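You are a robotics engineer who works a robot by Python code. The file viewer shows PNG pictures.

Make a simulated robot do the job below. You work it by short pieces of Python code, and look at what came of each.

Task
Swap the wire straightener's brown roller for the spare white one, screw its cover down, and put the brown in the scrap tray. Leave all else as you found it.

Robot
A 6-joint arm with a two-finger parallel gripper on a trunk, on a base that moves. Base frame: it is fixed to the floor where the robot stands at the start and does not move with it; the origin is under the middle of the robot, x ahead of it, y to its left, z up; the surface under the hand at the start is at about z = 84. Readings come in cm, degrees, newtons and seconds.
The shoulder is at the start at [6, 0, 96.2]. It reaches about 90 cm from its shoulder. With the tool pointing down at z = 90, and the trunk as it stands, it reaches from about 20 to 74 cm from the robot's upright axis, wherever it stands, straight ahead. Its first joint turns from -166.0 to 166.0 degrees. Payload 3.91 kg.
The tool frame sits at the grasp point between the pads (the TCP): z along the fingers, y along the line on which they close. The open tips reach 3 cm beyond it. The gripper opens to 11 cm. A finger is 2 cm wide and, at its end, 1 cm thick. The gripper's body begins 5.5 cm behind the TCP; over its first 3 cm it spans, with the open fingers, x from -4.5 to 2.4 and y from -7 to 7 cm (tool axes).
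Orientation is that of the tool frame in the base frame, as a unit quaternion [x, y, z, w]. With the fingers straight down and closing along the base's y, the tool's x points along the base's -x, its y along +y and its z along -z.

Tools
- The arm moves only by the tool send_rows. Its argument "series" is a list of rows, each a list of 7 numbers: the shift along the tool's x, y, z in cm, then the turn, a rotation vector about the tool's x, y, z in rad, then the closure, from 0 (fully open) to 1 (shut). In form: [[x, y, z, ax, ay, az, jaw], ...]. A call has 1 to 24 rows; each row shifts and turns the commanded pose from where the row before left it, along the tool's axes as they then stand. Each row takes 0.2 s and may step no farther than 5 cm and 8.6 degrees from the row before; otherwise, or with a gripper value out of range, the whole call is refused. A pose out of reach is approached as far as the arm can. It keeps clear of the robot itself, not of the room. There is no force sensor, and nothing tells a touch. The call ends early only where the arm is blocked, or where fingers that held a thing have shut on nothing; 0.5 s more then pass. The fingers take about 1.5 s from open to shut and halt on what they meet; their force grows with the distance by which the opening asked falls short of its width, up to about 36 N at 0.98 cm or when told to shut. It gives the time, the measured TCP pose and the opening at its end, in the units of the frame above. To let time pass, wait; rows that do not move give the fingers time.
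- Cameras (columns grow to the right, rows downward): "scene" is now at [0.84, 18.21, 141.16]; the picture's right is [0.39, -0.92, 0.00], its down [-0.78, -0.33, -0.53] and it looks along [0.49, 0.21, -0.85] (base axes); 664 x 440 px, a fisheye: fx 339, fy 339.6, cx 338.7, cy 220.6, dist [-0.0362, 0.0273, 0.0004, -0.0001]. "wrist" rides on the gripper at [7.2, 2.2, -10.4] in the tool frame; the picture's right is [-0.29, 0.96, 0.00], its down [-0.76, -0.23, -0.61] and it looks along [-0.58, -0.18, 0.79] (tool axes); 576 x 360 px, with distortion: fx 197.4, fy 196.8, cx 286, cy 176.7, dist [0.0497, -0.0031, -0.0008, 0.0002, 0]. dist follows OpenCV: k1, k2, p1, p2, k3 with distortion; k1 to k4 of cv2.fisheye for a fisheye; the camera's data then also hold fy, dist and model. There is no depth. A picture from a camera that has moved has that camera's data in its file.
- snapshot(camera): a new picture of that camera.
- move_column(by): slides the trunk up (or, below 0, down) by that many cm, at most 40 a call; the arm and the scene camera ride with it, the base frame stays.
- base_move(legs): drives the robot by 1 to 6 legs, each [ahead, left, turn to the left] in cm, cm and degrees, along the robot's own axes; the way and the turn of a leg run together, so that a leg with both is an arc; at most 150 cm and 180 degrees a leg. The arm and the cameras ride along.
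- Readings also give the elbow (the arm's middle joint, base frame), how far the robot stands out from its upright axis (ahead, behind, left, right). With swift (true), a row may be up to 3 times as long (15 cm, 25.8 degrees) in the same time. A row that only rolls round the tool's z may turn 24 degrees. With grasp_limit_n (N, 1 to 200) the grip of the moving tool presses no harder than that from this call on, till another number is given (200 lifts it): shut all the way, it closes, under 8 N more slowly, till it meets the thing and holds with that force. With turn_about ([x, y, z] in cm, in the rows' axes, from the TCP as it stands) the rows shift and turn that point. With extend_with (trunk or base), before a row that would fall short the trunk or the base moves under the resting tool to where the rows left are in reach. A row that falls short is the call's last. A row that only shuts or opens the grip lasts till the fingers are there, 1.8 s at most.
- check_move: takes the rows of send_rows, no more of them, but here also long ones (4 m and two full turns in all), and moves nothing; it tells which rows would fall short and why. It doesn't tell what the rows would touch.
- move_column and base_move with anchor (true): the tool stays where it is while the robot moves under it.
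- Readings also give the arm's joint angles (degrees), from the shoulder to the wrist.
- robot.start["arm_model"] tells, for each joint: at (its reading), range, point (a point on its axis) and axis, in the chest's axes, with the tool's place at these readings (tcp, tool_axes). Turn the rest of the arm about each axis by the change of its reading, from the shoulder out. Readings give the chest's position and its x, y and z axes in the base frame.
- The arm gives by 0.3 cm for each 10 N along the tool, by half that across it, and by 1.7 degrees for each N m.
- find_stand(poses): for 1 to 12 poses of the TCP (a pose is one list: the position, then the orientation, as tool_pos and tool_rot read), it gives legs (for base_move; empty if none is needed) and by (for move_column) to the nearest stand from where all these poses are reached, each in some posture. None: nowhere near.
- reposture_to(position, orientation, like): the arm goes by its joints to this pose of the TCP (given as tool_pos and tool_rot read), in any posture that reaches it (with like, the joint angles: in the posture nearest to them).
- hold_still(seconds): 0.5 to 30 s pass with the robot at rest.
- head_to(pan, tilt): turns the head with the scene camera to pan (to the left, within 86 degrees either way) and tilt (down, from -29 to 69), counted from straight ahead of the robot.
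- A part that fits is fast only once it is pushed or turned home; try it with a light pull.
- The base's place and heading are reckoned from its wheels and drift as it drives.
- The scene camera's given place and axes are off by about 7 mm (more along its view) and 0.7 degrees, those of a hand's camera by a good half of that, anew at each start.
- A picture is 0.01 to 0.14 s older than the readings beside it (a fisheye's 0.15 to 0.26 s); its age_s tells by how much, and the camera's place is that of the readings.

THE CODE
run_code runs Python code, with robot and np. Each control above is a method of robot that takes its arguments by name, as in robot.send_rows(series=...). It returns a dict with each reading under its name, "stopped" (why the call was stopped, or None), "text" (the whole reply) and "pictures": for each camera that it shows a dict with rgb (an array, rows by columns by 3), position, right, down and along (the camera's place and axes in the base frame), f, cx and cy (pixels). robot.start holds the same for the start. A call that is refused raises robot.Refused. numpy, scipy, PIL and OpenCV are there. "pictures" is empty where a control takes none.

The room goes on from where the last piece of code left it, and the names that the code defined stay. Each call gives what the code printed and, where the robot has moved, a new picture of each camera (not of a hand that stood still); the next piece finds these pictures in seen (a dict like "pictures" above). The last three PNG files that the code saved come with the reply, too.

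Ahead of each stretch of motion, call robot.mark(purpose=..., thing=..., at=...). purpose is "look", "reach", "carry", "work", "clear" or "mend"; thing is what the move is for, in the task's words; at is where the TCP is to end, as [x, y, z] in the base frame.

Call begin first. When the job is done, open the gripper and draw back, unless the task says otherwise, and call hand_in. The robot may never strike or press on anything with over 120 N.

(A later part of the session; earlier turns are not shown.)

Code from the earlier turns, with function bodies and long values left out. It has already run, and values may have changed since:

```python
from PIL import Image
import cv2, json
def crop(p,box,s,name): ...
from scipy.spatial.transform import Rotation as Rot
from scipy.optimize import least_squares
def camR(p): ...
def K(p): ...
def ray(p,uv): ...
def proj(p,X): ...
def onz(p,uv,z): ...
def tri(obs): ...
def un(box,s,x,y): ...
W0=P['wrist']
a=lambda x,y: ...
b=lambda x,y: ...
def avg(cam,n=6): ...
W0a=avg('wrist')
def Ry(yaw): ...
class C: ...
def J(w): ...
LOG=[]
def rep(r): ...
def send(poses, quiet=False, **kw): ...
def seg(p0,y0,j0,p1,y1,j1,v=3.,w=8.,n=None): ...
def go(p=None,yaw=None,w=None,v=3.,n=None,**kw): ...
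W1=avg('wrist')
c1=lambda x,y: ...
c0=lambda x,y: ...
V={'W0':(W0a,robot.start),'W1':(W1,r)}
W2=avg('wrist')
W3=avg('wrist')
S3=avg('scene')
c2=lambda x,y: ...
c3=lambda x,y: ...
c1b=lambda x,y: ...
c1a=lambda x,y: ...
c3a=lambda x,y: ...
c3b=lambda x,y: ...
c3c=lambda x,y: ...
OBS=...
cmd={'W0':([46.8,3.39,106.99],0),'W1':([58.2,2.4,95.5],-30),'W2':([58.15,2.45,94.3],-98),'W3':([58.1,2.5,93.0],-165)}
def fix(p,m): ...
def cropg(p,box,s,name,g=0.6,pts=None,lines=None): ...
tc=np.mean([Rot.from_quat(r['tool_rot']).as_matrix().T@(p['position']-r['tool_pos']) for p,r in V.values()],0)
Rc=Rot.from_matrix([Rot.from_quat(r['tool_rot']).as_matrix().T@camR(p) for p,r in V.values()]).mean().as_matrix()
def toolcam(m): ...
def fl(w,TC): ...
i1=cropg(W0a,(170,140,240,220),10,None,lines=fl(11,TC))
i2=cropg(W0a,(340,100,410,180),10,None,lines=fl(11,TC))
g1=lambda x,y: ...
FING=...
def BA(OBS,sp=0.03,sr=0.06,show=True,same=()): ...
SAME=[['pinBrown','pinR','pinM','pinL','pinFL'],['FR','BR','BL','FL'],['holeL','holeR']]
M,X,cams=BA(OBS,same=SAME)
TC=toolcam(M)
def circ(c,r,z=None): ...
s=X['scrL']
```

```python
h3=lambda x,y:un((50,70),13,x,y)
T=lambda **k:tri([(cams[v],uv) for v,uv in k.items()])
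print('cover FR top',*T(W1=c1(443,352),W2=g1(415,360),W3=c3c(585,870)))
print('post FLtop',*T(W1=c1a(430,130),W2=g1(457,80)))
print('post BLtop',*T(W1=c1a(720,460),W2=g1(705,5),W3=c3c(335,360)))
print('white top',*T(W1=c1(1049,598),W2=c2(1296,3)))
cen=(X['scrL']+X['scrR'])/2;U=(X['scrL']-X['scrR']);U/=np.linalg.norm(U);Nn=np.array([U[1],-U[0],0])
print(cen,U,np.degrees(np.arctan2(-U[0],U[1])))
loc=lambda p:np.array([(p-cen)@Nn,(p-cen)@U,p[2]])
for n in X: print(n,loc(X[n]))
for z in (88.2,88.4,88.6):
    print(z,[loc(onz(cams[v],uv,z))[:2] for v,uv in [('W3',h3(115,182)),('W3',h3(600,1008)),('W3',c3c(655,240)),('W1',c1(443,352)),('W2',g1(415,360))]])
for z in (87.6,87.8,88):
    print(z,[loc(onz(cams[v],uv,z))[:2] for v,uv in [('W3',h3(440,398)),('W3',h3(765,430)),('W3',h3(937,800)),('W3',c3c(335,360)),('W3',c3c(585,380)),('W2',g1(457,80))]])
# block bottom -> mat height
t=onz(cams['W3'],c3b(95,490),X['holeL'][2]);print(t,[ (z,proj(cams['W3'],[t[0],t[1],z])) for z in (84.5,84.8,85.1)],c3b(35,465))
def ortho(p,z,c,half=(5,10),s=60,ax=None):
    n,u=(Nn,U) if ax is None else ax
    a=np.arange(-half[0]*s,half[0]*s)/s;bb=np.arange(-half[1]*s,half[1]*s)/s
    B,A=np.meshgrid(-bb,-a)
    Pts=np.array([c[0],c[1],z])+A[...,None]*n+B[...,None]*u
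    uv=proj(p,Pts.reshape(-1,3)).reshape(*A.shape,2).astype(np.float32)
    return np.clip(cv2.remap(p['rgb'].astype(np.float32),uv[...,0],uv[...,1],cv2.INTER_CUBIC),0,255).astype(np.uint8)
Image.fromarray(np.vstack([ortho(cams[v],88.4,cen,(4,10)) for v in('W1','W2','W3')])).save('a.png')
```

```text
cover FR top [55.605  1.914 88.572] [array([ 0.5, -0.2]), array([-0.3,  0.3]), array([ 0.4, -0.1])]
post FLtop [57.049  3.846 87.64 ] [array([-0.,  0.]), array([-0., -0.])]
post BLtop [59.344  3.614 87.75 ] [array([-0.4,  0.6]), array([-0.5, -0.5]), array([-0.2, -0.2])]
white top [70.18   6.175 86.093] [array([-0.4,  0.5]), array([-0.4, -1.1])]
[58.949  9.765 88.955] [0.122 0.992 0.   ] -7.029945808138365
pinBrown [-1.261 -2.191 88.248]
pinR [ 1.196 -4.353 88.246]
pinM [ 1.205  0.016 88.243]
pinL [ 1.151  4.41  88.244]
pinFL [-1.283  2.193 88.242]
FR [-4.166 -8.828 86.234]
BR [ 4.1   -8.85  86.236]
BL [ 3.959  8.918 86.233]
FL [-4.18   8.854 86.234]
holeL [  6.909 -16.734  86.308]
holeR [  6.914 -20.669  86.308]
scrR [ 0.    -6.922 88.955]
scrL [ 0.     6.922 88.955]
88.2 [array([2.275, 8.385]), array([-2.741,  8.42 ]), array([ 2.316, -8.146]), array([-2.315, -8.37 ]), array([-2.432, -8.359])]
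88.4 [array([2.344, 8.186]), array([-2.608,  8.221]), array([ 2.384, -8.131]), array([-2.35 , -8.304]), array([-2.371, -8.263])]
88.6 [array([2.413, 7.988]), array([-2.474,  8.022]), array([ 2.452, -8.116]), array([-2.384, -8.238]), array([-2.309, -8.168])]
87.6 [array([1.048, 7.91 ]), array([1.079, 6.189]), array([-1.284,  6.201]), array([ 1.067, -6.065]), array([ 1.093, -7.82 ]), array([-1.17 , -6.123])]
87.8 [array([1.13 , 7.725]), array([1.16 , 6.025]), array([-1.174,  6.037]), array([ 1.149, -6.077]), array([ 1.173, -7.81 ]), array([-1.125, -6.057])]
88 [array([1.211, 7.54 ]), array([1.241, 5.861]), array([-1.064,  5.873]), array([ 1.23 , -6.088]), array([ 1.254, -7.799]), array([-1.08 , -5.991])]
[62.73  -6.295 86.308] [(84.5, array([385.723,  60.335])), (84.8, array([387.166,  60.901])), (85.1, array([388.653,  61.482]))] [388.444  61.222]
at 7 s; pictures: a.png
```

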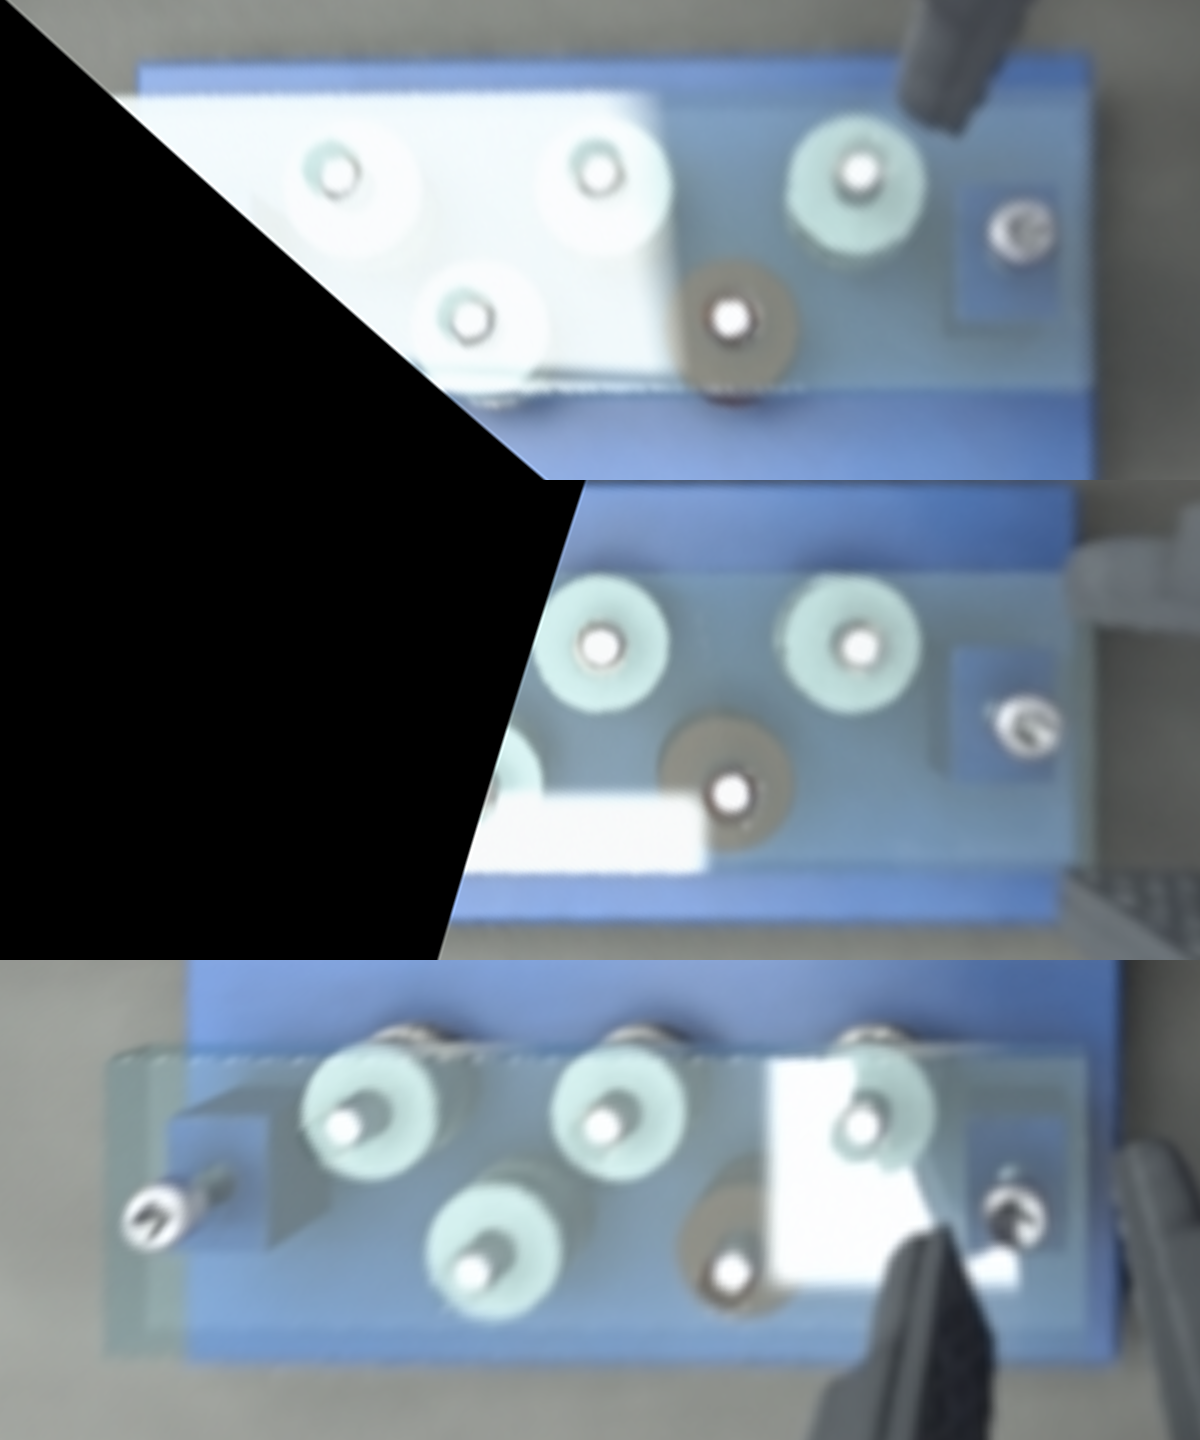

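```python
def look(name=None,n=4):
    p=avg('wrist',n)
    if name: V[name]=(p,LOG[-1])
    q=fix(p,M)
    Rt=camR(p)@Rc.T; tp=p['position']-Rt@tc
    q['tp']=tp;q['Rt']=Rt
    print('cam-derived tool',tp,'err',tp-C.p,'rerr',np.degrees(Rot.from_matrix(Rt@C.R.T).as_rotvec()),'tip',tp+3*Rt[:,2])
    return q
robot.mark(purpose='reach',thing='right cover screw',at=[58.05,2.9,91.58])
r=go([58.05,2.9,91.58],w=1.9,n=4)
q=look('W4');s=X['scrR']
cropg(q,(245,115,325,180),15,'a.png',g=0.8,lines=[proj(q,circ(s,.5))],pts=proj(TC,[[0,0,2.7]]))
```

```text
t 7.7 pos [58.0, 2.77, 91.7] err [-0.05 -0.13  0.12] rerr [ 0.13 -0.1  -0.07] w 2.04 J [-2.9, 40.1, 0.0, 68.7, 0.2, 71.0, 167.9] stop None
cam-derived tool [58.254  2.657 91.888] err [ 0.204 -0.243  0.308] rerr [ 0.131 -0.163 -0.089] tip [58.263  2.664 88.888]
at 8 s; pictures: scene, wrist, a.png
```

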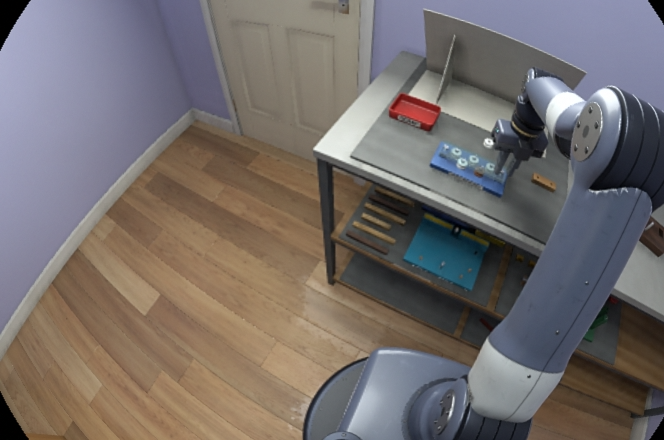

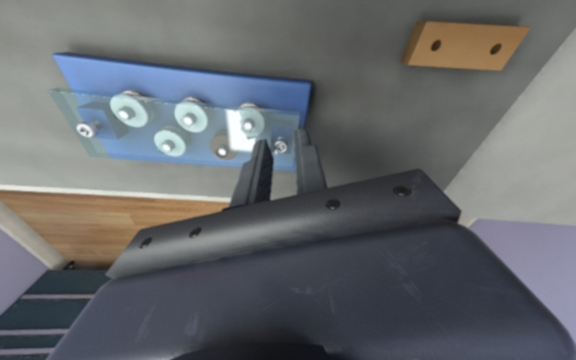

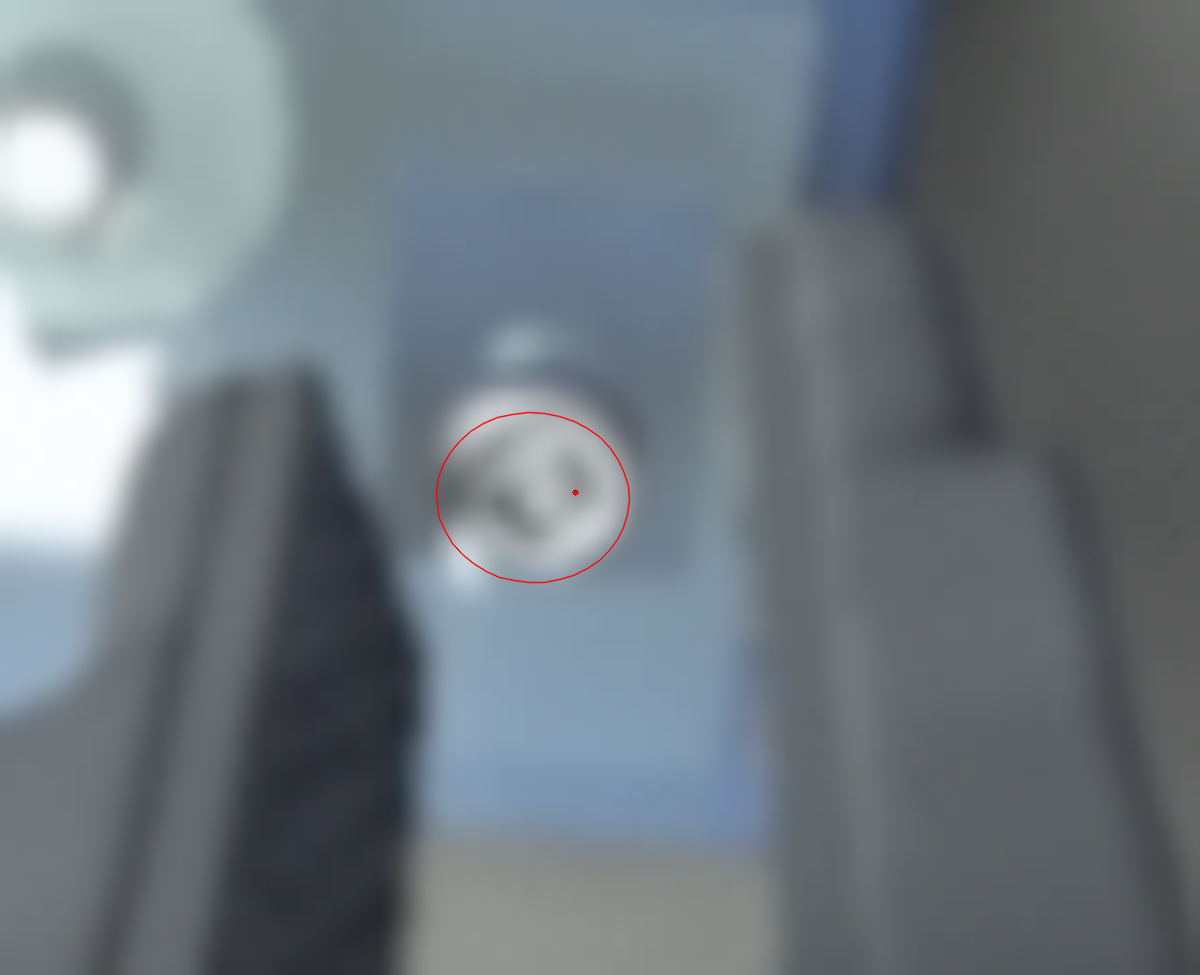

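```python
from scipy import ndimage as ndi
def blob(q,P3,rad,bright=True,chan=None,it=4):
    # centre of a disc lying level at P3's height
    c=np.array(P3,float);s=40
    for i in range(it):
        o=ortho(q,c[2],c,(1.0,1.0),s,ax=(np.array([1.,0,0]),np.array([0,1.,0]))).astype(float)
        g=o[...,0] if bright else -o[...,0]
        yy,xx=np.mgrid[:2*s,:2*s];d=np.hypot(yy-s,xx-s)/s
        inner=g[d<rad*1.2].max();ring=np.percentile(g[(d>rad*1.1)&(d<rad*1.7)],50)
        m=g>ring+(inner-ring)*(0.65 if bright else 0.5)
        m=ndi.binary_opening(m,iterations=3)
        lab,n=ndi.label(m&(d<rad*1.9))
        if n==0: return None
        cs=np.array(ndi.center_of_mass(m,lab,range(1,n+1)));k=np.argmin(np.hypot(*(cs-s).T))
        c[:2]+=-(cs[k]-s)/s
    return proj(q,c)
cams['W4']=q;cmd['W4']=(C.p.copy(),C.yaw)
for n in ['pinBrown','pinR','pinM','pinL','pinFL','holeL','holeR']:
    br=n.startswith('pin')
    for v in ['W0','W1','W2','W3','W4']:
        if v in OBS[n] or v=='W4':
            uv=blob(cams[v],X[n],0.32,br)
            print(n,v,uv,OBS[n].get(v),proj(cams[v],X[n]))
            if v=='W4' or (uv is not None and np.linalg.norm(uv-OBS[n][v])<0.4): OBS[n][v]=uv
cropg(q,(40,40,200,170),8,'a.png',g=1);cropg(q,(200,60,330,180),9,'b.png',g=1)
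```

```text
pinBrown W0 [327.79  147.249] [327.455 147.182] [327.815 147.38 ]
pinBrown W1 [322.102  70.634] [322.   70.8] [321.91   70.771]
pinBrown W2 [244.075  72.244] [244.278  72.5  ] [244.015  72.183]
pinBrown W3 [220.841 144.081] [220.722 144.056] [221.373 143.82 ]
pinBrown W4 [221.69  151.571] None [222.15  152.015]
pinR W0 [316.083 161.729] [316.    161.182] [315.975 161.259]
pinR W1 [316.895 111.677] [316.75  111.639] [316.687 111.595]
pinR W2 [284.023  91.252] [284.056  91.167] [283.939  90.996]
pinR W3 [245.273 119.441] [245.375 119.125] [245.556 119.028]
pinR W4 [247.274 125.836] None [247.758 126.469]
pinM W0 [341.506 157.968] [341.182 157.455] [341.137 157.758]
pinM W1 [361.571  76.511] [361.2  76.8] [361.465  76.964]
pinM W2 [263.278  22.931] [263.611  22.722] [263.31  22.75]
pinM W3 [188.528 113.729] [188.722 113.167] [188.894 113.147]
pinM W4 [187.318 120.545] None [188.033 120.479]
pinL W1 [419.61   30.511] [419.417  30.75 ] [419.401  30.767]
pinL W3 [127.953 107.352] [128.    107.222] [127.967 107.248]
pinL W4 [123.046 114.402] None [123.699 114.492]
pinFL W1 [374.825  23.832] [374.417  23.917] [374.617  24.054]
pinFL W3 [167.724 139.488] [168.278 138.944] [168.34  139.218]
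pinFL W4 [165.876 147.406] None [166.429 147.371]
holeL W0 [257.114 187.196] [257.375 187.125] [257.491 187.037]
holeL W1 [264.188 195.619] [264.  195.6] [263.8   195.579]
holeL W2 [362.61  175.918] [362.5   175.833] [362.653 176.064]
holeL W3 [420.194  46.115] [420.333  46.111] [420.198  46.027]
holeL W4 [435.528  45.141] None [433.976  49.459]
holeR W0 [238.902 189.743] [239.125 189.625] [239.278 189.42 ]
holeR W3 [474.545  50.353] [474.667  50.111] [474.726  50.118]
holeR W4 [495.153  48.689] None [492.584  53.556]
at 8 s; pictures: a.png, b.png
```

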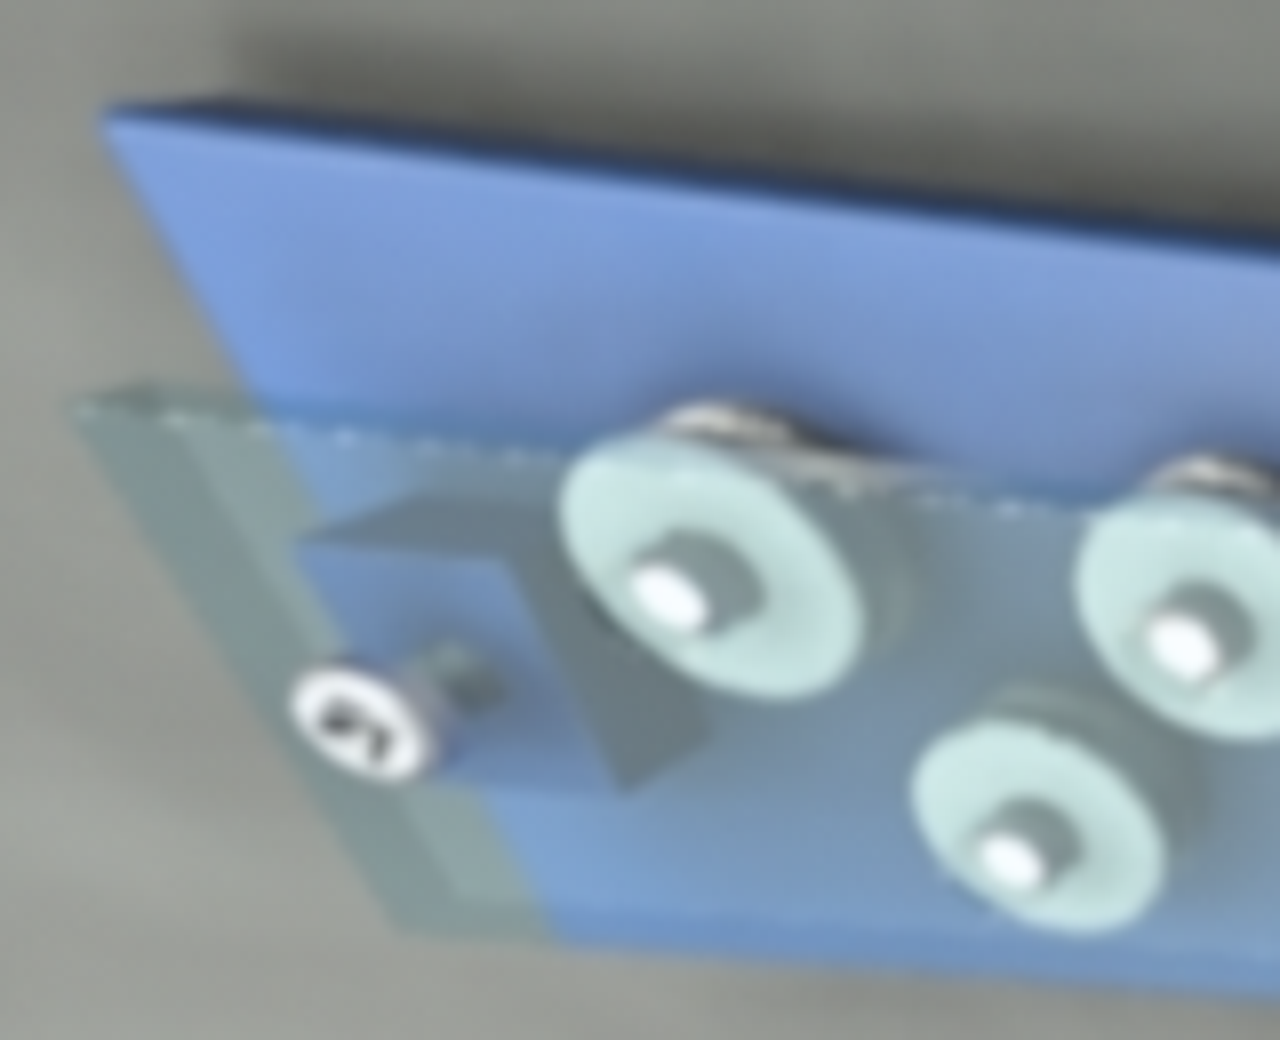

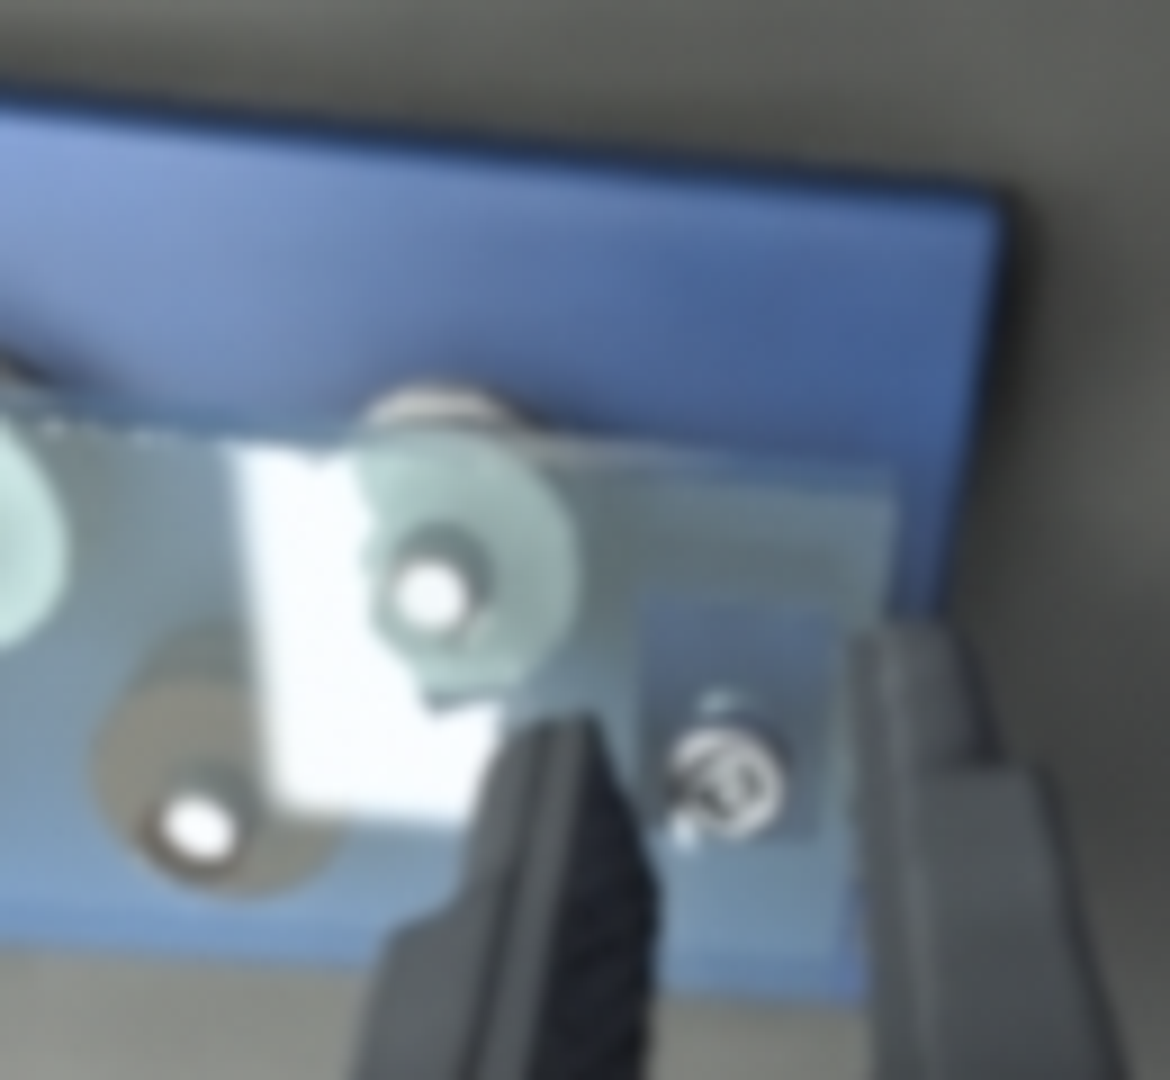

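```python
c4a=lambda x,y:un((40,40),8,x,y);c4b=lambda x,y:un((200,60),9,x,y)
OBS['BL']['W4']=c4a(98,118);OBS['FL']['W4']=c4a(560,948);OBS['BR']['W4']=c4b(1005,210);OBS['scrR']['W4']=un((245,115),15,538,482)
OBS['scrL']={'W3':c3a(377,785),'W4':c4a(357,726)}
SAME.append(['scrL','scrR'])
M2,X2,cams2=BA(OBS,0.1,0.15,same=SAME)
for v in ['W3','W4']: print(V[v][0]['position'],V[v][0]['right'],V[v][0]['along'],V[v][1]['text'])
S4=avg('scene')
i1=cropg(S3,(420,120,570,210),8,None,g=1);i2=cropg(S4,(420,120,570,210),8,None,g=1)
Image.fromarray(np.vstack([i1,i2])).save('a.png')
Image.fromarray(np.vstack([ortho(cams[v],86.25,[58,2],(14,25),25) for v in('W3','W4')])).save('b.png')
```

```text
cost 31.21217015965943 m [ 0.209  0.216 -0.137  0.03   0.071 -0.171] [0.041 0.049 0.056 0.173 0.15  0.152] hw 0.9330494493214286
['W0', 'W1', 'W2', 'W3', 'W4']
[[ 0.055  0.026  0.023  0.01   0.1    0.099]
 [-0.014 -0.008 -0.001 -0.029 -0.168  0.06 ]
 [-0.067 -0.051 -0.079  0.012  0.091 -0.15 ]
 [ 0.1   -0.038 -0.055  0.061  0.179 -0.279]
 [ 0.048  0.028  0.078  0.006 -0.143  0.247]]
[[0.3, 0.0], [-0.5, 0.5], [0.4, -0.8], [0.0, 0.7], [0.2, 0.1], [-0.1, -0.2], [-0.4, 0.1], [0.4, -0.3], [-0.3, -0.2], [-0.3, -0.0], [0.9, -0.3], [0.5, 0.0], [-1.3, 0.7]]
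pinBrown [57.43   7.753 88.196] [0.056 0.056 0.109] [[0.1, 0.1], [-0.0, 0.1], [-0.1, -0.1], [0.1, -0.1], [0.1, 0.1]]
pinR [59.603  5.288 88.197] [0.054 0.054 0.109] [[0.0, 0.1], [-0.1, -0.0], [-0.2, -0.1], [0.0, -0.1], [0.1, -0.0]]
pinM [60.141  9.632 88.195] [0.058 0.061 0.109] [[0.1, 0.3], [0.3, -0.0], [-0.1, 0.1], [0.1, 0.3], [0.1, -0.3]]
pinL [60.643 14.005 88.197] [0.066 0.078 0.109] [[-0.0, -0.1], [0.1, -0.1], [-0.1, 0.1]]
pinFL [57.953 12.099 88.195] [0.062 0.069 0.109] [[0.2, 0.1], [-0.1, 0.3], [0.1, -0.1]]
FR [53.712  1.489 86.145] [0.072 0.071 0.124] [[0.4, 0.2], [0.1, -1.0], [1.2, 1.2], [-0.4, 0.1]]
BR [61.96   0.416 86.146] [0.064 0.069 0.124] [[-0.4, -0.5], [-0.4, 0.2], [-0.1, -0.1], [0.3, -0.4], [-0.6, 0.1]]
BL [64.021 18.132 86.144] [0.083 0.108 0.124] [[-0.9, 0.0], [-0.2, 0.1], [-0.7, 0.3]]
FL [55.881 19.116 86.146] [0.09  0.11  0.124] [[-0.1, -0.4], [-0.3, -0.1], [0.3, -0.2]]
holeL [63.809 -7.835 86.086] [0.072 0.098 0.135] [[0.1, -0.1], [-0.1, 0.0], [0.1, 0.0], [-0.0, -0.1], [0.0, 0.1]]
holeR [ 63.329 -11.773  86.087] [0.079 0.121 0.135] [[0.0, -0.2], [-0.0, -0.1], [0.0, 0.1]]
scrR [58.097  2.857 88.844] [0.053 0.055 0.107] [[-0.2, -0.1], [-0.1, 0.1], [0.2, -0.1], [-0.1, 0.1], [-0.1, -0.0]]
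scrL [59.768 16.727 88.844] [0.075 0.1   0.108] [[0.0, -0.0], [-0.0, 0.0]]
[ 65.67   2.13 103.45] [-0.034 -0.999 -0.001] [-0.612  0.021 -0.791] time_s: 6.7
tool_pos: [58.22, 2.47, 93.06]
tool_rot: [0.992, 0.13, -0.003, -0.001]
grip_width: 2.48
joint angles: [-2.5, 39.5, 0.0, 67.3, 0.1, 73.4, 167.6]
elbow: [26.87, 1.01, 126.0]
joints allow a turn about the tool's z of: [0.0, -340.0]
trunk travel left (down, up): [-40.2, 18.8]
robot x, y, heading: [0.03, 0.19, -0.3]
stands out: [68.3, 29.6, 29.6, 29.6]
chest position: [0.2, -0.02, 96.17]
chest axes: [[1.0, 0.0, -0.0009], [0.0, 1.0, -0.0005], [0.0009, 0.0005, 1.0]]
head pan, tilt: [22.8, 57.8]
[ 65.67   2.35 102.31] [-0.035 -0.999 -0.003] [-0.605  0.023 -0.796] time_s: 7.7
tool_pos: [58.0, 2.77, 91.7]
tool_rot: [0.992, 0.13, 0.001, -0.001]
grip_width: 2.04
joint angles: [-2.9, 40.1, 0.0, 68.7, 0.2, 71.0, 167.9]
elbow: [26.81, 0.92, 126.04]
joints allow a turn about the tool's z of: [0.0, -340.0]
trunk travel left (down, up): [-40.2, 18.8]
robot x, y, heading: [0.03, 0.19, -0.3]
stands out: [68.2, 29.6, 29.6, 29.6]
chest position: [0.17, -0.02, 96.18]
chest axes: [[1.0, 0.0, -0.0006], [0.0, 1.0, -0.0005], [0.0006, 0.0005, 1.0]]
head pan, tilt: [22.8, 57.8]
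at 8 s; pictures: a.png, b.png
```

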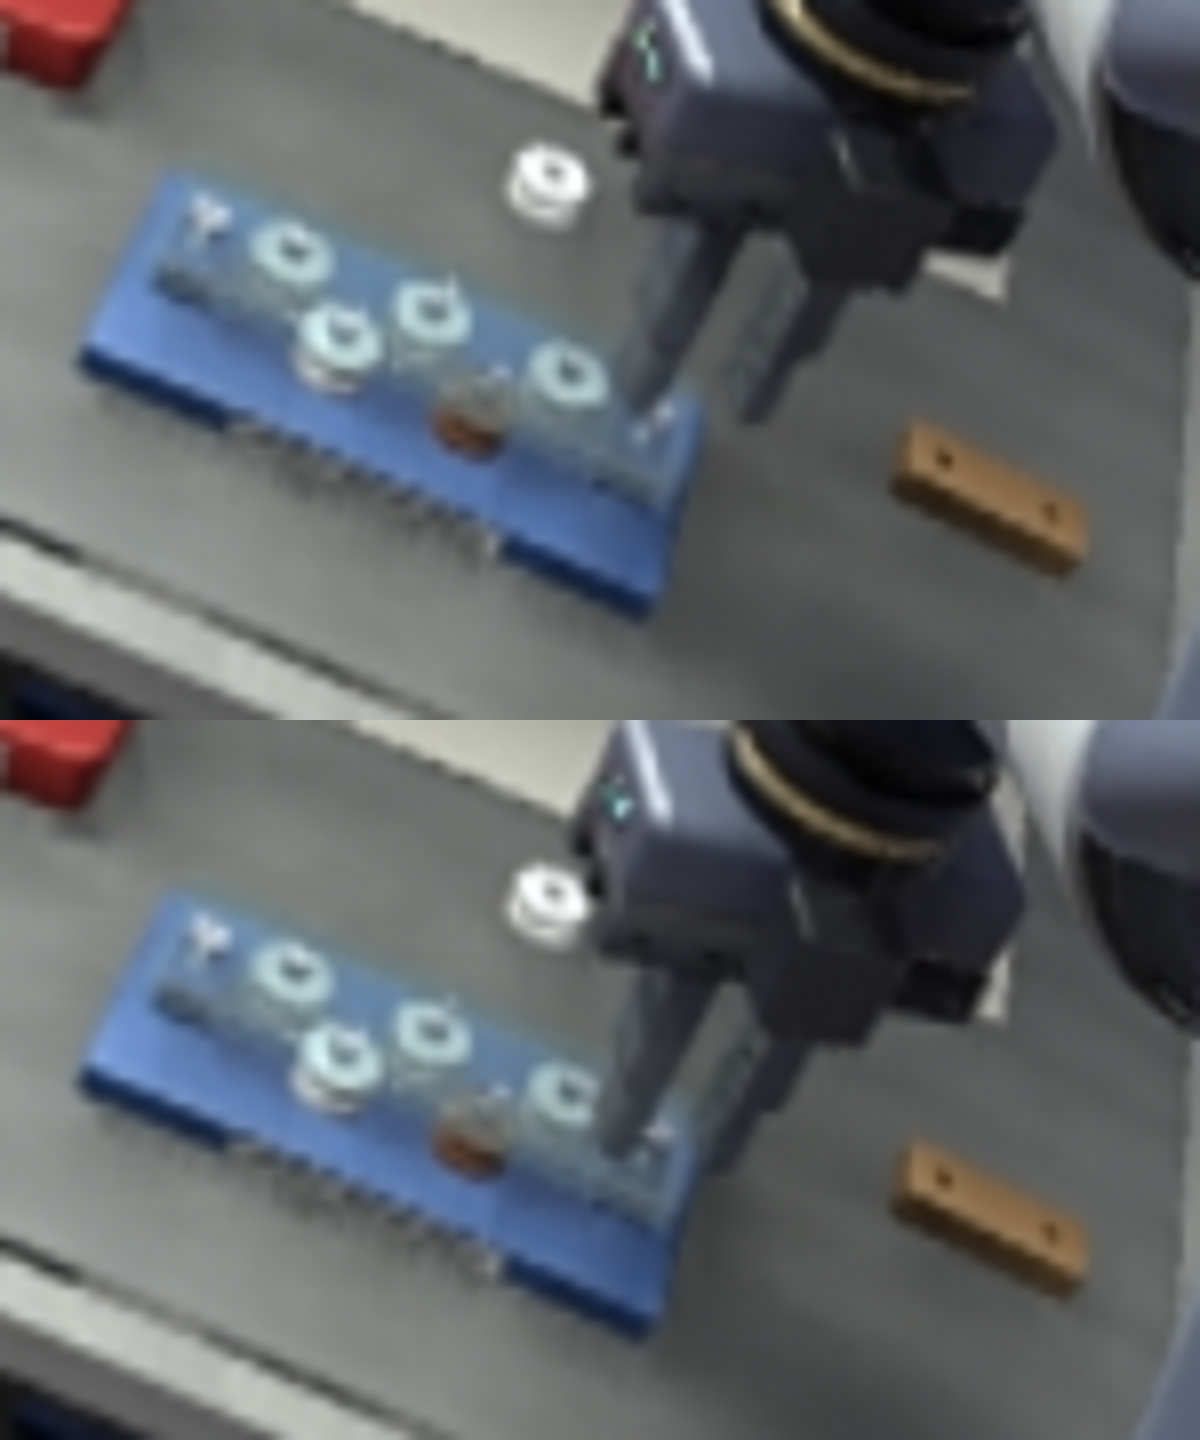

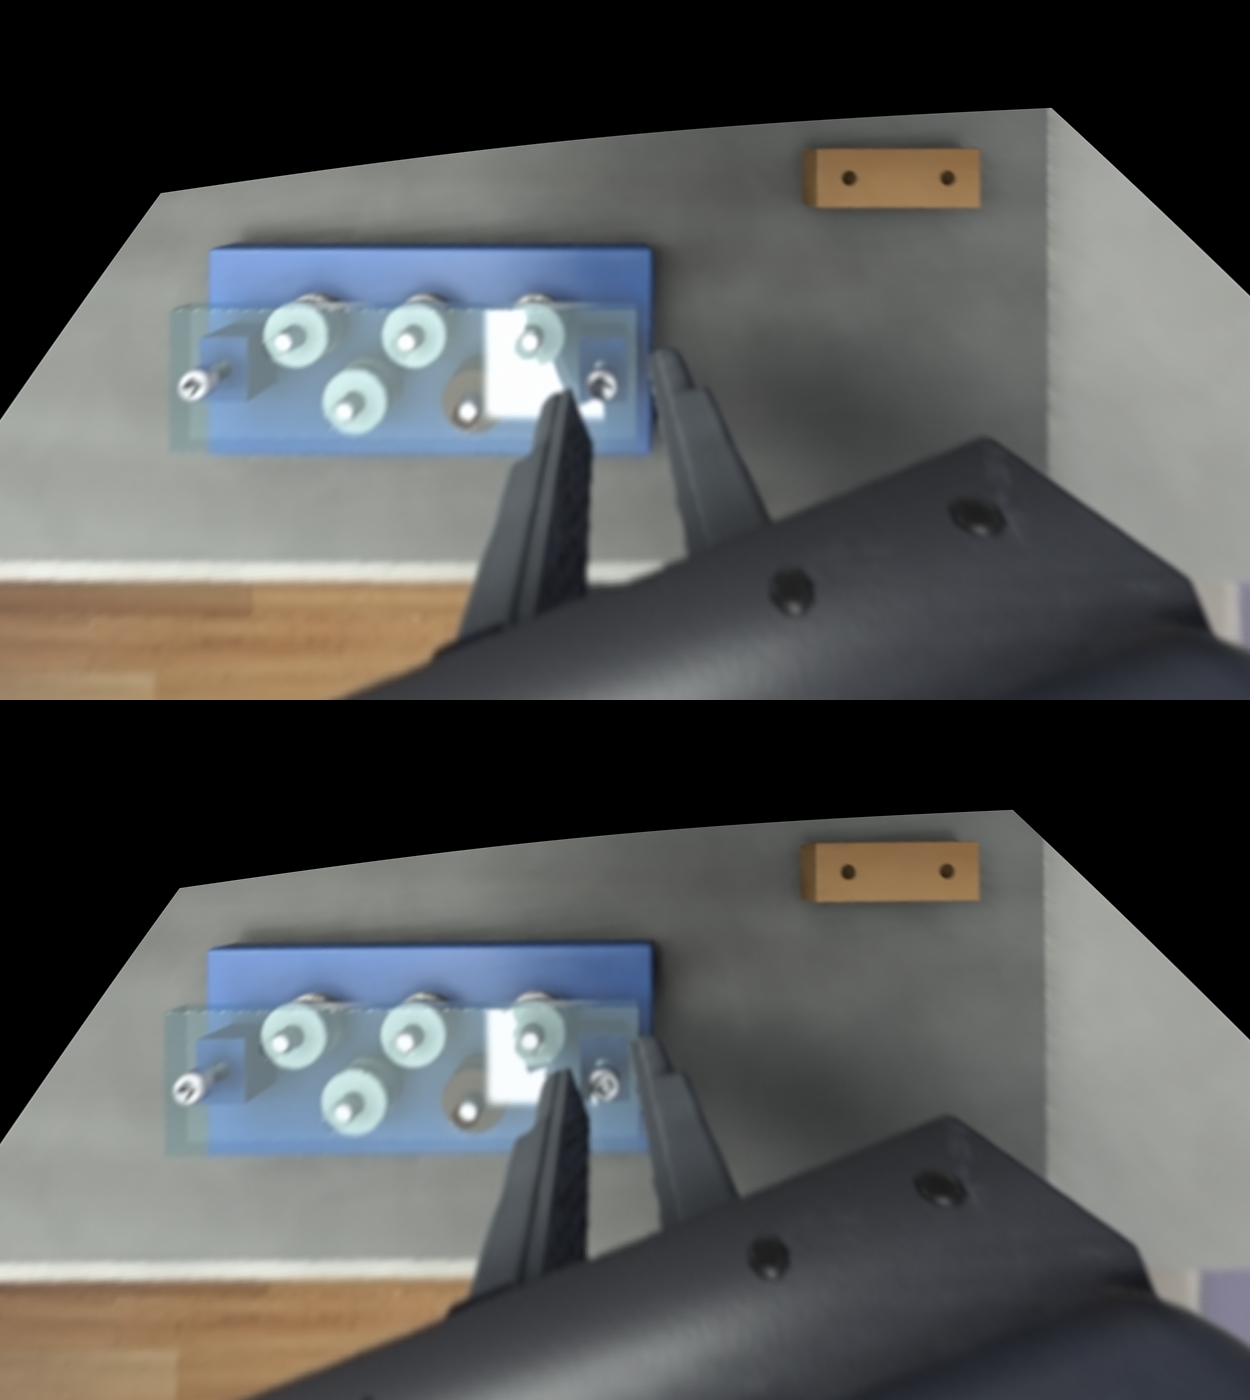

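```python
def camat(tp,Rt,T,base):
    q=dict(base);q['position']=tp+Rt@T['position'];q['right'],q['down'],q['along']=(Rt@camR(T)).T;q['tp']=tp;q['Rt']=Rt;return q
rv=lambda R:np.degrees(Rot.from_matrix(R).as_rotvec());RV=lambda v:Rot.from_rotvec(np.radians(v)).as_matrix()
def BA2(OBS,same=(),sc=0.04,scr=0.1,show=True):
    names=[n for n in OBS if len(OBS[n])>1];vs=sorted({v for n in names for v in OBS[n]})
    X0=[tri([(fix(V[v][0],M),uv) for v,uv in OBS[n].items()])[0] for n in names]
    k=19+6*len(vs)
    def poses(x):
        e=x[19:k].reshape(-1,6)
        return {v:(cmd[v][0]+e[i,:3],RV(e[i,3:])@Ry(cmd[v][1])) for i,v in enumerate(vs)},e
    def f(x):
        m=x[:6];hw=x[6];bias=x[7:13];nm=x[13:19];X=x[k:].reshape(-1,3)
        T=toolcam(m);Tn=toolcam(nm);ps,e=poses(x)
        res=[(m-nm)[:3]/0.3,(m-nm)[3:]/0.3,[(hw-1)/0.05],((e-bias)[:,:3]/sc).ravel(),((e-bias)[:,3:]/scr).ravel()]
        res.append(((proj(T,[[s*hw,y,3] for s,y,uv in FING])-[uv for s,y,uv in FING])/0.6).ravel())
        for v in vs:
            p,r=V[v];tp,Rt=ps[v];cam=camat(tp,Rt,T,p);cn=camat(tp,Rt,Tn,p)
            res+=[(cn['position']-p['position'])/0.08,rv(camR(cn)@camR(p).T)/0.18,(tp-r['tool_pos'])/0.08,rv(Rt@Rot.from_quat(r['tool_rot']).as_matrix().T)/0.25]
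            ii=[i for i,n in enumerate(names) if v in OBS[n]]
            res.append(((proj(cam,X[ii])-[OBS[names[i]][v] for i in ii])/np.array([[0.7 if names[i] in('FR','BR','FL','BL') else 0.2] for i in ii])).ravel())
        for grp in same:
            z=np.array([X[names.index(n),2] for n in grp]);res.append((z-z.mean())/0.01)
        return np.concatenate(res)
    s=least_squares(f,np.r_[M,1,np.zeros(12+6*len(vs)),np.ravel(X0)])
    sd=np.sqrt(np.diag(np.linalg.inv(s.jac.T@s.jac)))
    m=s.x[:6];ps,e=poses(s.x);X=dict(zip(names,s.x[k:].reshape(-1,3)));SD=dict(zip(names,sd[k:].reshape(-1,3)))
    T=toolcam(m);cams={v:camat(*ps[v],T,V[v][0]) for v in vs}
    if show:
        print('cost',s.cost,'n',len(s.fun)-len(s.x),'m',m,sd[:6],'hw',s.x[6],'bias',s.x[7:13],'cam',T['position'])
        for v,ee in zip(vs,e): print(v,ee,'tip',ps[v][0]+3*ps[v][1][:,2])
        for n in names: print(n,X[n],SD[n],[np.round(proj(cams[v],X[n])-uv,1).tolist() for v,uv in OBS[n].items()])
    return m,X,cams,s.x[7:13]
M,X,cams,BIAS=BA2(OBS,SAME);TC=toolcam(M)
q=cams['W4'];print('screw in tool',q['Rt'].T@(X['scrR']-q['tp']))
print('cover FR top',*T(W1=c1(443,352),W2=g1(415,360),W3=c3c(585,870)))
```

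```text
cost 82.93548119151225 n 150 m [ 0.219  0.238 -0.263  0.074  0.111 -0.245] [0.033 0.034 0.052 0.115 0.118 0.144] hw 0.9431043789648077 bias [ 0.027 -0.055  0.091  0.085  0.041 -0.136] cam [  7.03    2.39  -10.754]
W0 [ 0.053 -0.042  0.056  0.191 -0.035 -0.095] tip [ 46.855   3.358 104.046]
W1 [-0.024  0.019  0.083  0.015  0.088 -0.26 ] tip [58.171  2.42  92.583]
W2 [ 0.042  0.013  0.069  0.078  0.111 -0.156] tip [58.186  2.468 91.369]
W3 [ 0.018 -0.121  0.042  0.059  0.13   0.214] tip [58.112  2.383 90.042]
W4 [ 0.047 -0.146  0.206  0.084 -0.091 -0.383] tip [58.102  2.759 88.786]
pinBrown [57.432  7.816 88.31 ] [0.036 0.035 0.06 ] [[0.0, 0.1], [0.0, -0.0], [-0.1, -0.2], [0.2, -0.1], [0.1, 0.1]]
pinR [59.6    5.364 88.313] [0.033 0.033 0.06 ] [[-0.0, 0.2], [-0.0, -0.1], [-0.2, -0.2], [0.1, -0.1], [0.2, -0.0]]
pinM [60.13   9.695 88.308] [0.039 0.039 0.06 ] [[-0.0, 0.2], [0.3, -0.1], [-0.1, 0.1], [0.1, 0.3], [0.1, -0.3]]
pinL [60.624 14.059 88.309] [0.048 0.051 0.06 ] [[-0.2, -0.0], [0.1, -0.1], [-0.2, 0.1]]
pinFL [57.947 12.152 88.305] [0.044 0.044 0.06 ] [[0.2, 0.1], [-0.1, 0.3], [0.1, -0.1]]
FR [53.735  1.566 86.238] [0.054 0.054 0.078] [[0.4, 0.3], [0.2, -1.1], [1.2, 1.2], [-0.3, 0.1]]
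BR [61.952  0.513 86.239] [0.045 0.048 0.078] [[-0.4, -0.6], [-0.5, 0.1], [-0.2, -0.1], [0.3, -0.4], [-0.5, -0.0]]
BL [63.984 18.209 86.237] [0.063 0.075 0.078] [[-1.2, -0.1], [-0.1, 0.3], [-1.1, 0.2]]
FL [55.864 19.173 86.239] [0.077 0.082 0.078] [[-0.4, -0.5], [-0.3, 0.0], [0.2, -0.3]]
holeL [63.803 -7.71  86.179] [0.048 0.054 0.078] [[0.2, -0.1], [-0.2, 0.0], [0.0, 0.1], [-0.1, -0.2], [0.1, 0.1]]
holeR [ 63.324 -11.642  86.179] [0.056 0.067 0.078] [[0.2, -0.2], [-0.0, -0.2], [0.1, 0.2]]
scrR [58.105  2.94  88.962] [0.032 0.032 0.06 ] [[-0.1, -0.1], [-0.1, -0.0], [0.2, -0.1], [-0.1, 0.1], [-0.0, 0.0]]
scrL [59.753 16.754 88.962] [0.056 0.068 0.062] [[0.1, -0.0], [-0.1, 0.0]]
screw in tool [ 0.049 -0.174  2.824]
cover FR top [55.601  1.95  88.556] [array([ 0.5, -0.2]), array([-0.2,  0.3]), array([ 0.4, -0.1])]
at 8 s; pictures: none, as the robot has not moved
```

```python
PINS=['pinBrown','pinR','pinM','pinL','pinFL']
def pnp(p,obs,show=True,sc=0.1):
    r=LOG[-1]
    Rt0=camR(p)@Rc.T; tp0=p['position']-Rt0@tc
    def cam(x): return camat(C.p+x[:3],RV(x[3:])@C.R,TC,p)
    def f(x):
        q=cam(x)
        res=[(x-BIAS)[:3]/sc,(x-BIAS)[3:]/0.25,(q['tp']-tp0)/0.1,rv(q['Rt']@Rt0.T)/0.18,(q['tp']-r['tool_pos'])/0.08,rv(q['Rt']@Rot.from_quat(r['tool_rot']).as_matrix().T)/0.3]
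        if obs: res.append(((proj(q,[o[0] for o in obs.values()])-[o[1] for o in obs.values()])/0.25).ravel())
        return np.concatenate(res)
    s=least_squares(f,BIAS.copy(),loss='soft_l1',f_scale=1.5);q=cam(s.x)
    if show:
        sd=np.sqrt(np.diag(np.linalg.inv(s.jac.T@s.jac)))
        print('PnP err',s.x,'sd',sd[:3],'tip',q['tp']+3*q['Rt'][:,2],{n:np.round(proj(q,o[0])-o[1],1).tolist() for n,o in obs.items()})
    q['obs']=obs;q['err']=s.x
    return q
def look(name,feats=(),sc=0.1):
    p=avg('wrist',4);V[name]=(p,LOG[-1]);cmd[name]=(C.p.copy(),C.yaw)
    q=pnp(p,{},False,sc);obs={}
    for n in feats:
        u0=proj(q,X[n])
        if not(8<u0[0]<568 and 8<u0[1]<352): continue
        uv=blob(q,X[n],0.32,n.startswith('pin'))
        if uv is not None and np.linalg.norm(uv-u0)<6: obs[n]=(X[n],uv)
    q=pnp(p,obs,True,sc);cams[name]=q
    return q
ALL=PINS+['holeL','holeR']
robot.mark(purpose='reach',thing='right cover screw',at=[58.05,3.03,91.42])
r=go([58.05,3.03,91.42],n=2)
q=look('W5',ALL);s=X['scrR'];print('screw in tool',q['Rt'].T@(s-q['tp']))
cropg(q,(245,115,325,180),15,'a.png',g=0.8,lines=[proj(q,circ(s,.5))],pts=proj(TC,[[0,0,2.68]]))
```

```text
t 8.3 pos [58.01, 2.78, 91.7] err [-0.04 -0.25  0.28] rerr [ 0.11  0.01 -0.07] w 2.04 J [-3.0, 40.2, 0.0, 68.6, 0.1, 71.1, 168.0] stop None
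PnP err [ 0.052 -0.281  0.366  0.064 -0.045 -0.399] sd [0.013 0.016 0.015] tip [58.104  2.752 88.786] {'pinBrown': [-0.0, 0.1], 'pinR': [0.1, -0.0], 'pinM': [-0.0, -0.3], 'pinL': [-0.3, 0.1], 'pinFL': [0.2, -0.0], 'holeL': [0.0, 0.1], 'holeR': [0.0, 0.1]}
screw in tool [ 0.048 -0.181  2.824]
at 8 s; pictures: scene, wrist, a.png
```

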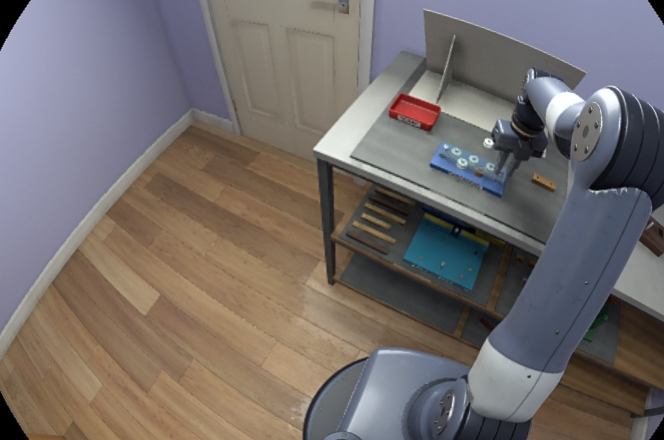

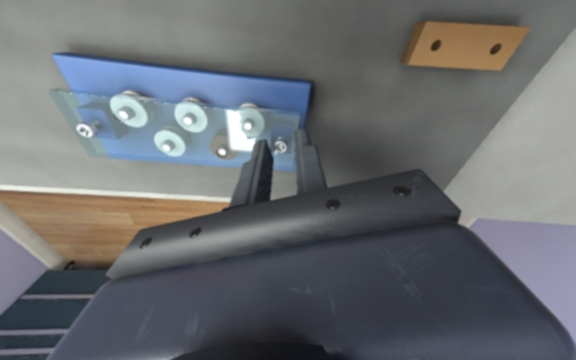

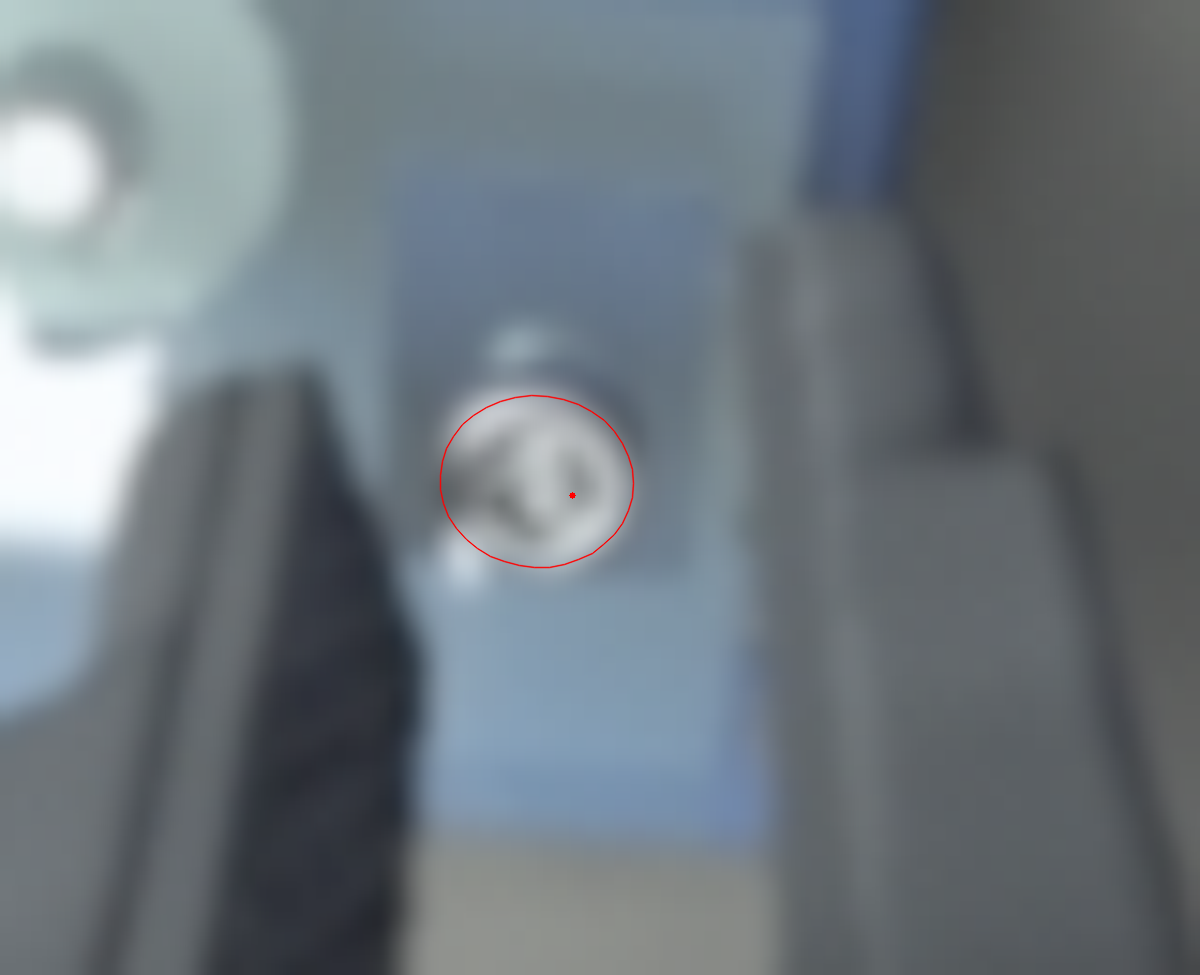

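```python
FING=[(s,y+np.sign(y)*0.085,uv) for s,y,uv in FING]
cmd['W4']=(np.array([58.05,2.9,91.70]),-165)
M,X,cams_,BIAS=BA2(OBS,SAME,sc=0.06,scr=0.15);TC=toolcam(M);cams.update(cams_)
print('cover FR top',*T(W1=c1(443,352),W2=g1(415,360),W3=c3c(585,870)))
robot.mark(purpose='reach',thing='right cover screw',at=[58.07,3.0,91.77])
r=send([([58.07,3.0,91.77],C.yaw,C.jaw),([58.07,3.0,91.77],C.yaw,1.0)])
q=look('W6',ALL);s=X['scrR'];print('screw in tool',q['Rt'].T@(s-q['tp']))
cropg(q,(245,115,325,180),15,'a.png',g=0.8,lines=[proj(q,circ(s,.5))],pts=proj(TC,[[0,0,2.68]]))
```

```text
cost 55.790495088088555 n 150 m [ 0.21   0.242 -0.478 -0.075  0.094 -0.176] [0.037 0.039 0.053 0.131 0.13  0.148] hw 0.9526007580278884 bias [ 0.029 -0.059  0.065  0.073  0.048 -0.126] cam [  7.154   2.419 -10.928]
W0 [ 0.039 -0.027  0.034  0.203 -0.037 -0.07 ] tip [ 46.841   3.374 104.024]
W1 [ 0.006  0.023  0.092 -0.022  0.061 -0.303] tip [58.203  2.422 92.592]
W2 [ 0.056 -0.005  0.064  0.038  0.15  -0.131] tip [58.198  2.447 91.364]
W3 [ 0.012 -0.13   0.049  0.054  0.178  0.251] tip [58.102  2.373 90.049]
W4 [ 0.032 -0.156  0.086  0.092 -0.111 -0.377] tip [58.088  2.749 88.786]
pinBrown [57.445  7.865 88.376] [0.037 0.035 0.065] [[0.1, 0.1], [-0.0, 0.0], [-0.1, -0.1], [0.1, -0.1], [0.1, 0.1]]
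pinR [59.628  5.39  88.378] [0.034 0.034 0.065] [[0.0, 0.1], [-0.1, -0.1], [-0.1, -0.1], [0.0, -0.1], [0.1, -0.0]]
pinM [60.166  9.753 88.374] [0.04  0.04  0.066] [[0.0, 0.2], [0.3, -0.1], [-0.1, 0.1], [0.1, 0.3], [0.1, -0.3]]
pinL [60.67  14.148 88.376] [0.05  0.053 0.066] [[-0.1, -0.0], [0.1, -0.1], [-0.2, 0.1]]
pinFL [57.967 12.232 88.373] [0.045 0.046 0.066] [[0.2, 0.1], [-0.1, 0.3], [0.2, -0.1]]
FR [53.715  1.573 86.311] [0.055 0.054 0.083] [[0.4, 0.2], [0.2, -1.0], [1.1, 1.2], [-0.4, 0.0]]
BR [61.995  0.499 86.312] [0.046 0.049 0.083] [[-0.4, -0.6], [-0.4, 0.2], [-0.1, -0.1], [0.3, -0.4], [-0.6, 0.0]]
BL [64.055 18.3   86.31 ] [0.066 0.079 0.082] [[-1.2, -0.0], [-0.2, 0.2], [-1.0, 0.3]]
FL [55.884 19.283 86.312] [0.079 0.085 0.083] [[-0.1, -0.6], [-0.3, -0.1], [0.3, -0.3]]
holeL [63.853 -7.779 86.262] [0.05  0.058 0.084] [[0.1, -0.0], [-0.1, -0.0], [0.1, 0.0], [-0.0, -0.1], [0.0, 0.1]]
holeR [ 63.371 -11.732  86.262] [0.059 0.072 0.085] [[0.1, -0.1], [-0.0, -0.1], [0.0, 0.1]]
scrR [58.116  2.948 89.027] [0.033 0.032 0.065] [[-0.2, -0.1], [-0.1, 0.0], [0.2, -0.0], [-0.1, 0.1], [-0.1, -0.0]]
scrL [59.793 16.875 89.027] [0.058 0.071 0.067] [[0.0, -0.0], [-0.0, 0.0]]
cover FR top [55.59   1.955 88.62 ] [array([ 0.5, -0.1]), array([-0.3,  0.3]), array([ 0.3, -0.1])]
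t 9.0 pos [57.99, 2.86, 91.83] err [-0.08 -0.14  0.06] rerr [0.11 0.01 0.06] w 0.92 J [-3.1, 40.0, 0.0, 68.7, 0.1, 71.2, 168.2] stop None
PnP err [-0.047 -0.101  0.045  0.03   0.06  -0.35 ] sd [0.013 0.016 0.014] tip [58.02   2.901 88.815] {'pinBrown': [-0.0, 0.0], 'pinR': [-0.1, 0.1], 'pinM': [-0.0, -0.2], 'pinL': [-0.1, 0.1], 'pinFL': [0.2, -0.2], 'holeL': [0.1, 0.0], 'holeR': [-0.0, 0.1]}
screw in tool [ 0.105 -0.022  2.788]
at 9 s; pictures: scene, wrist, a.png
```

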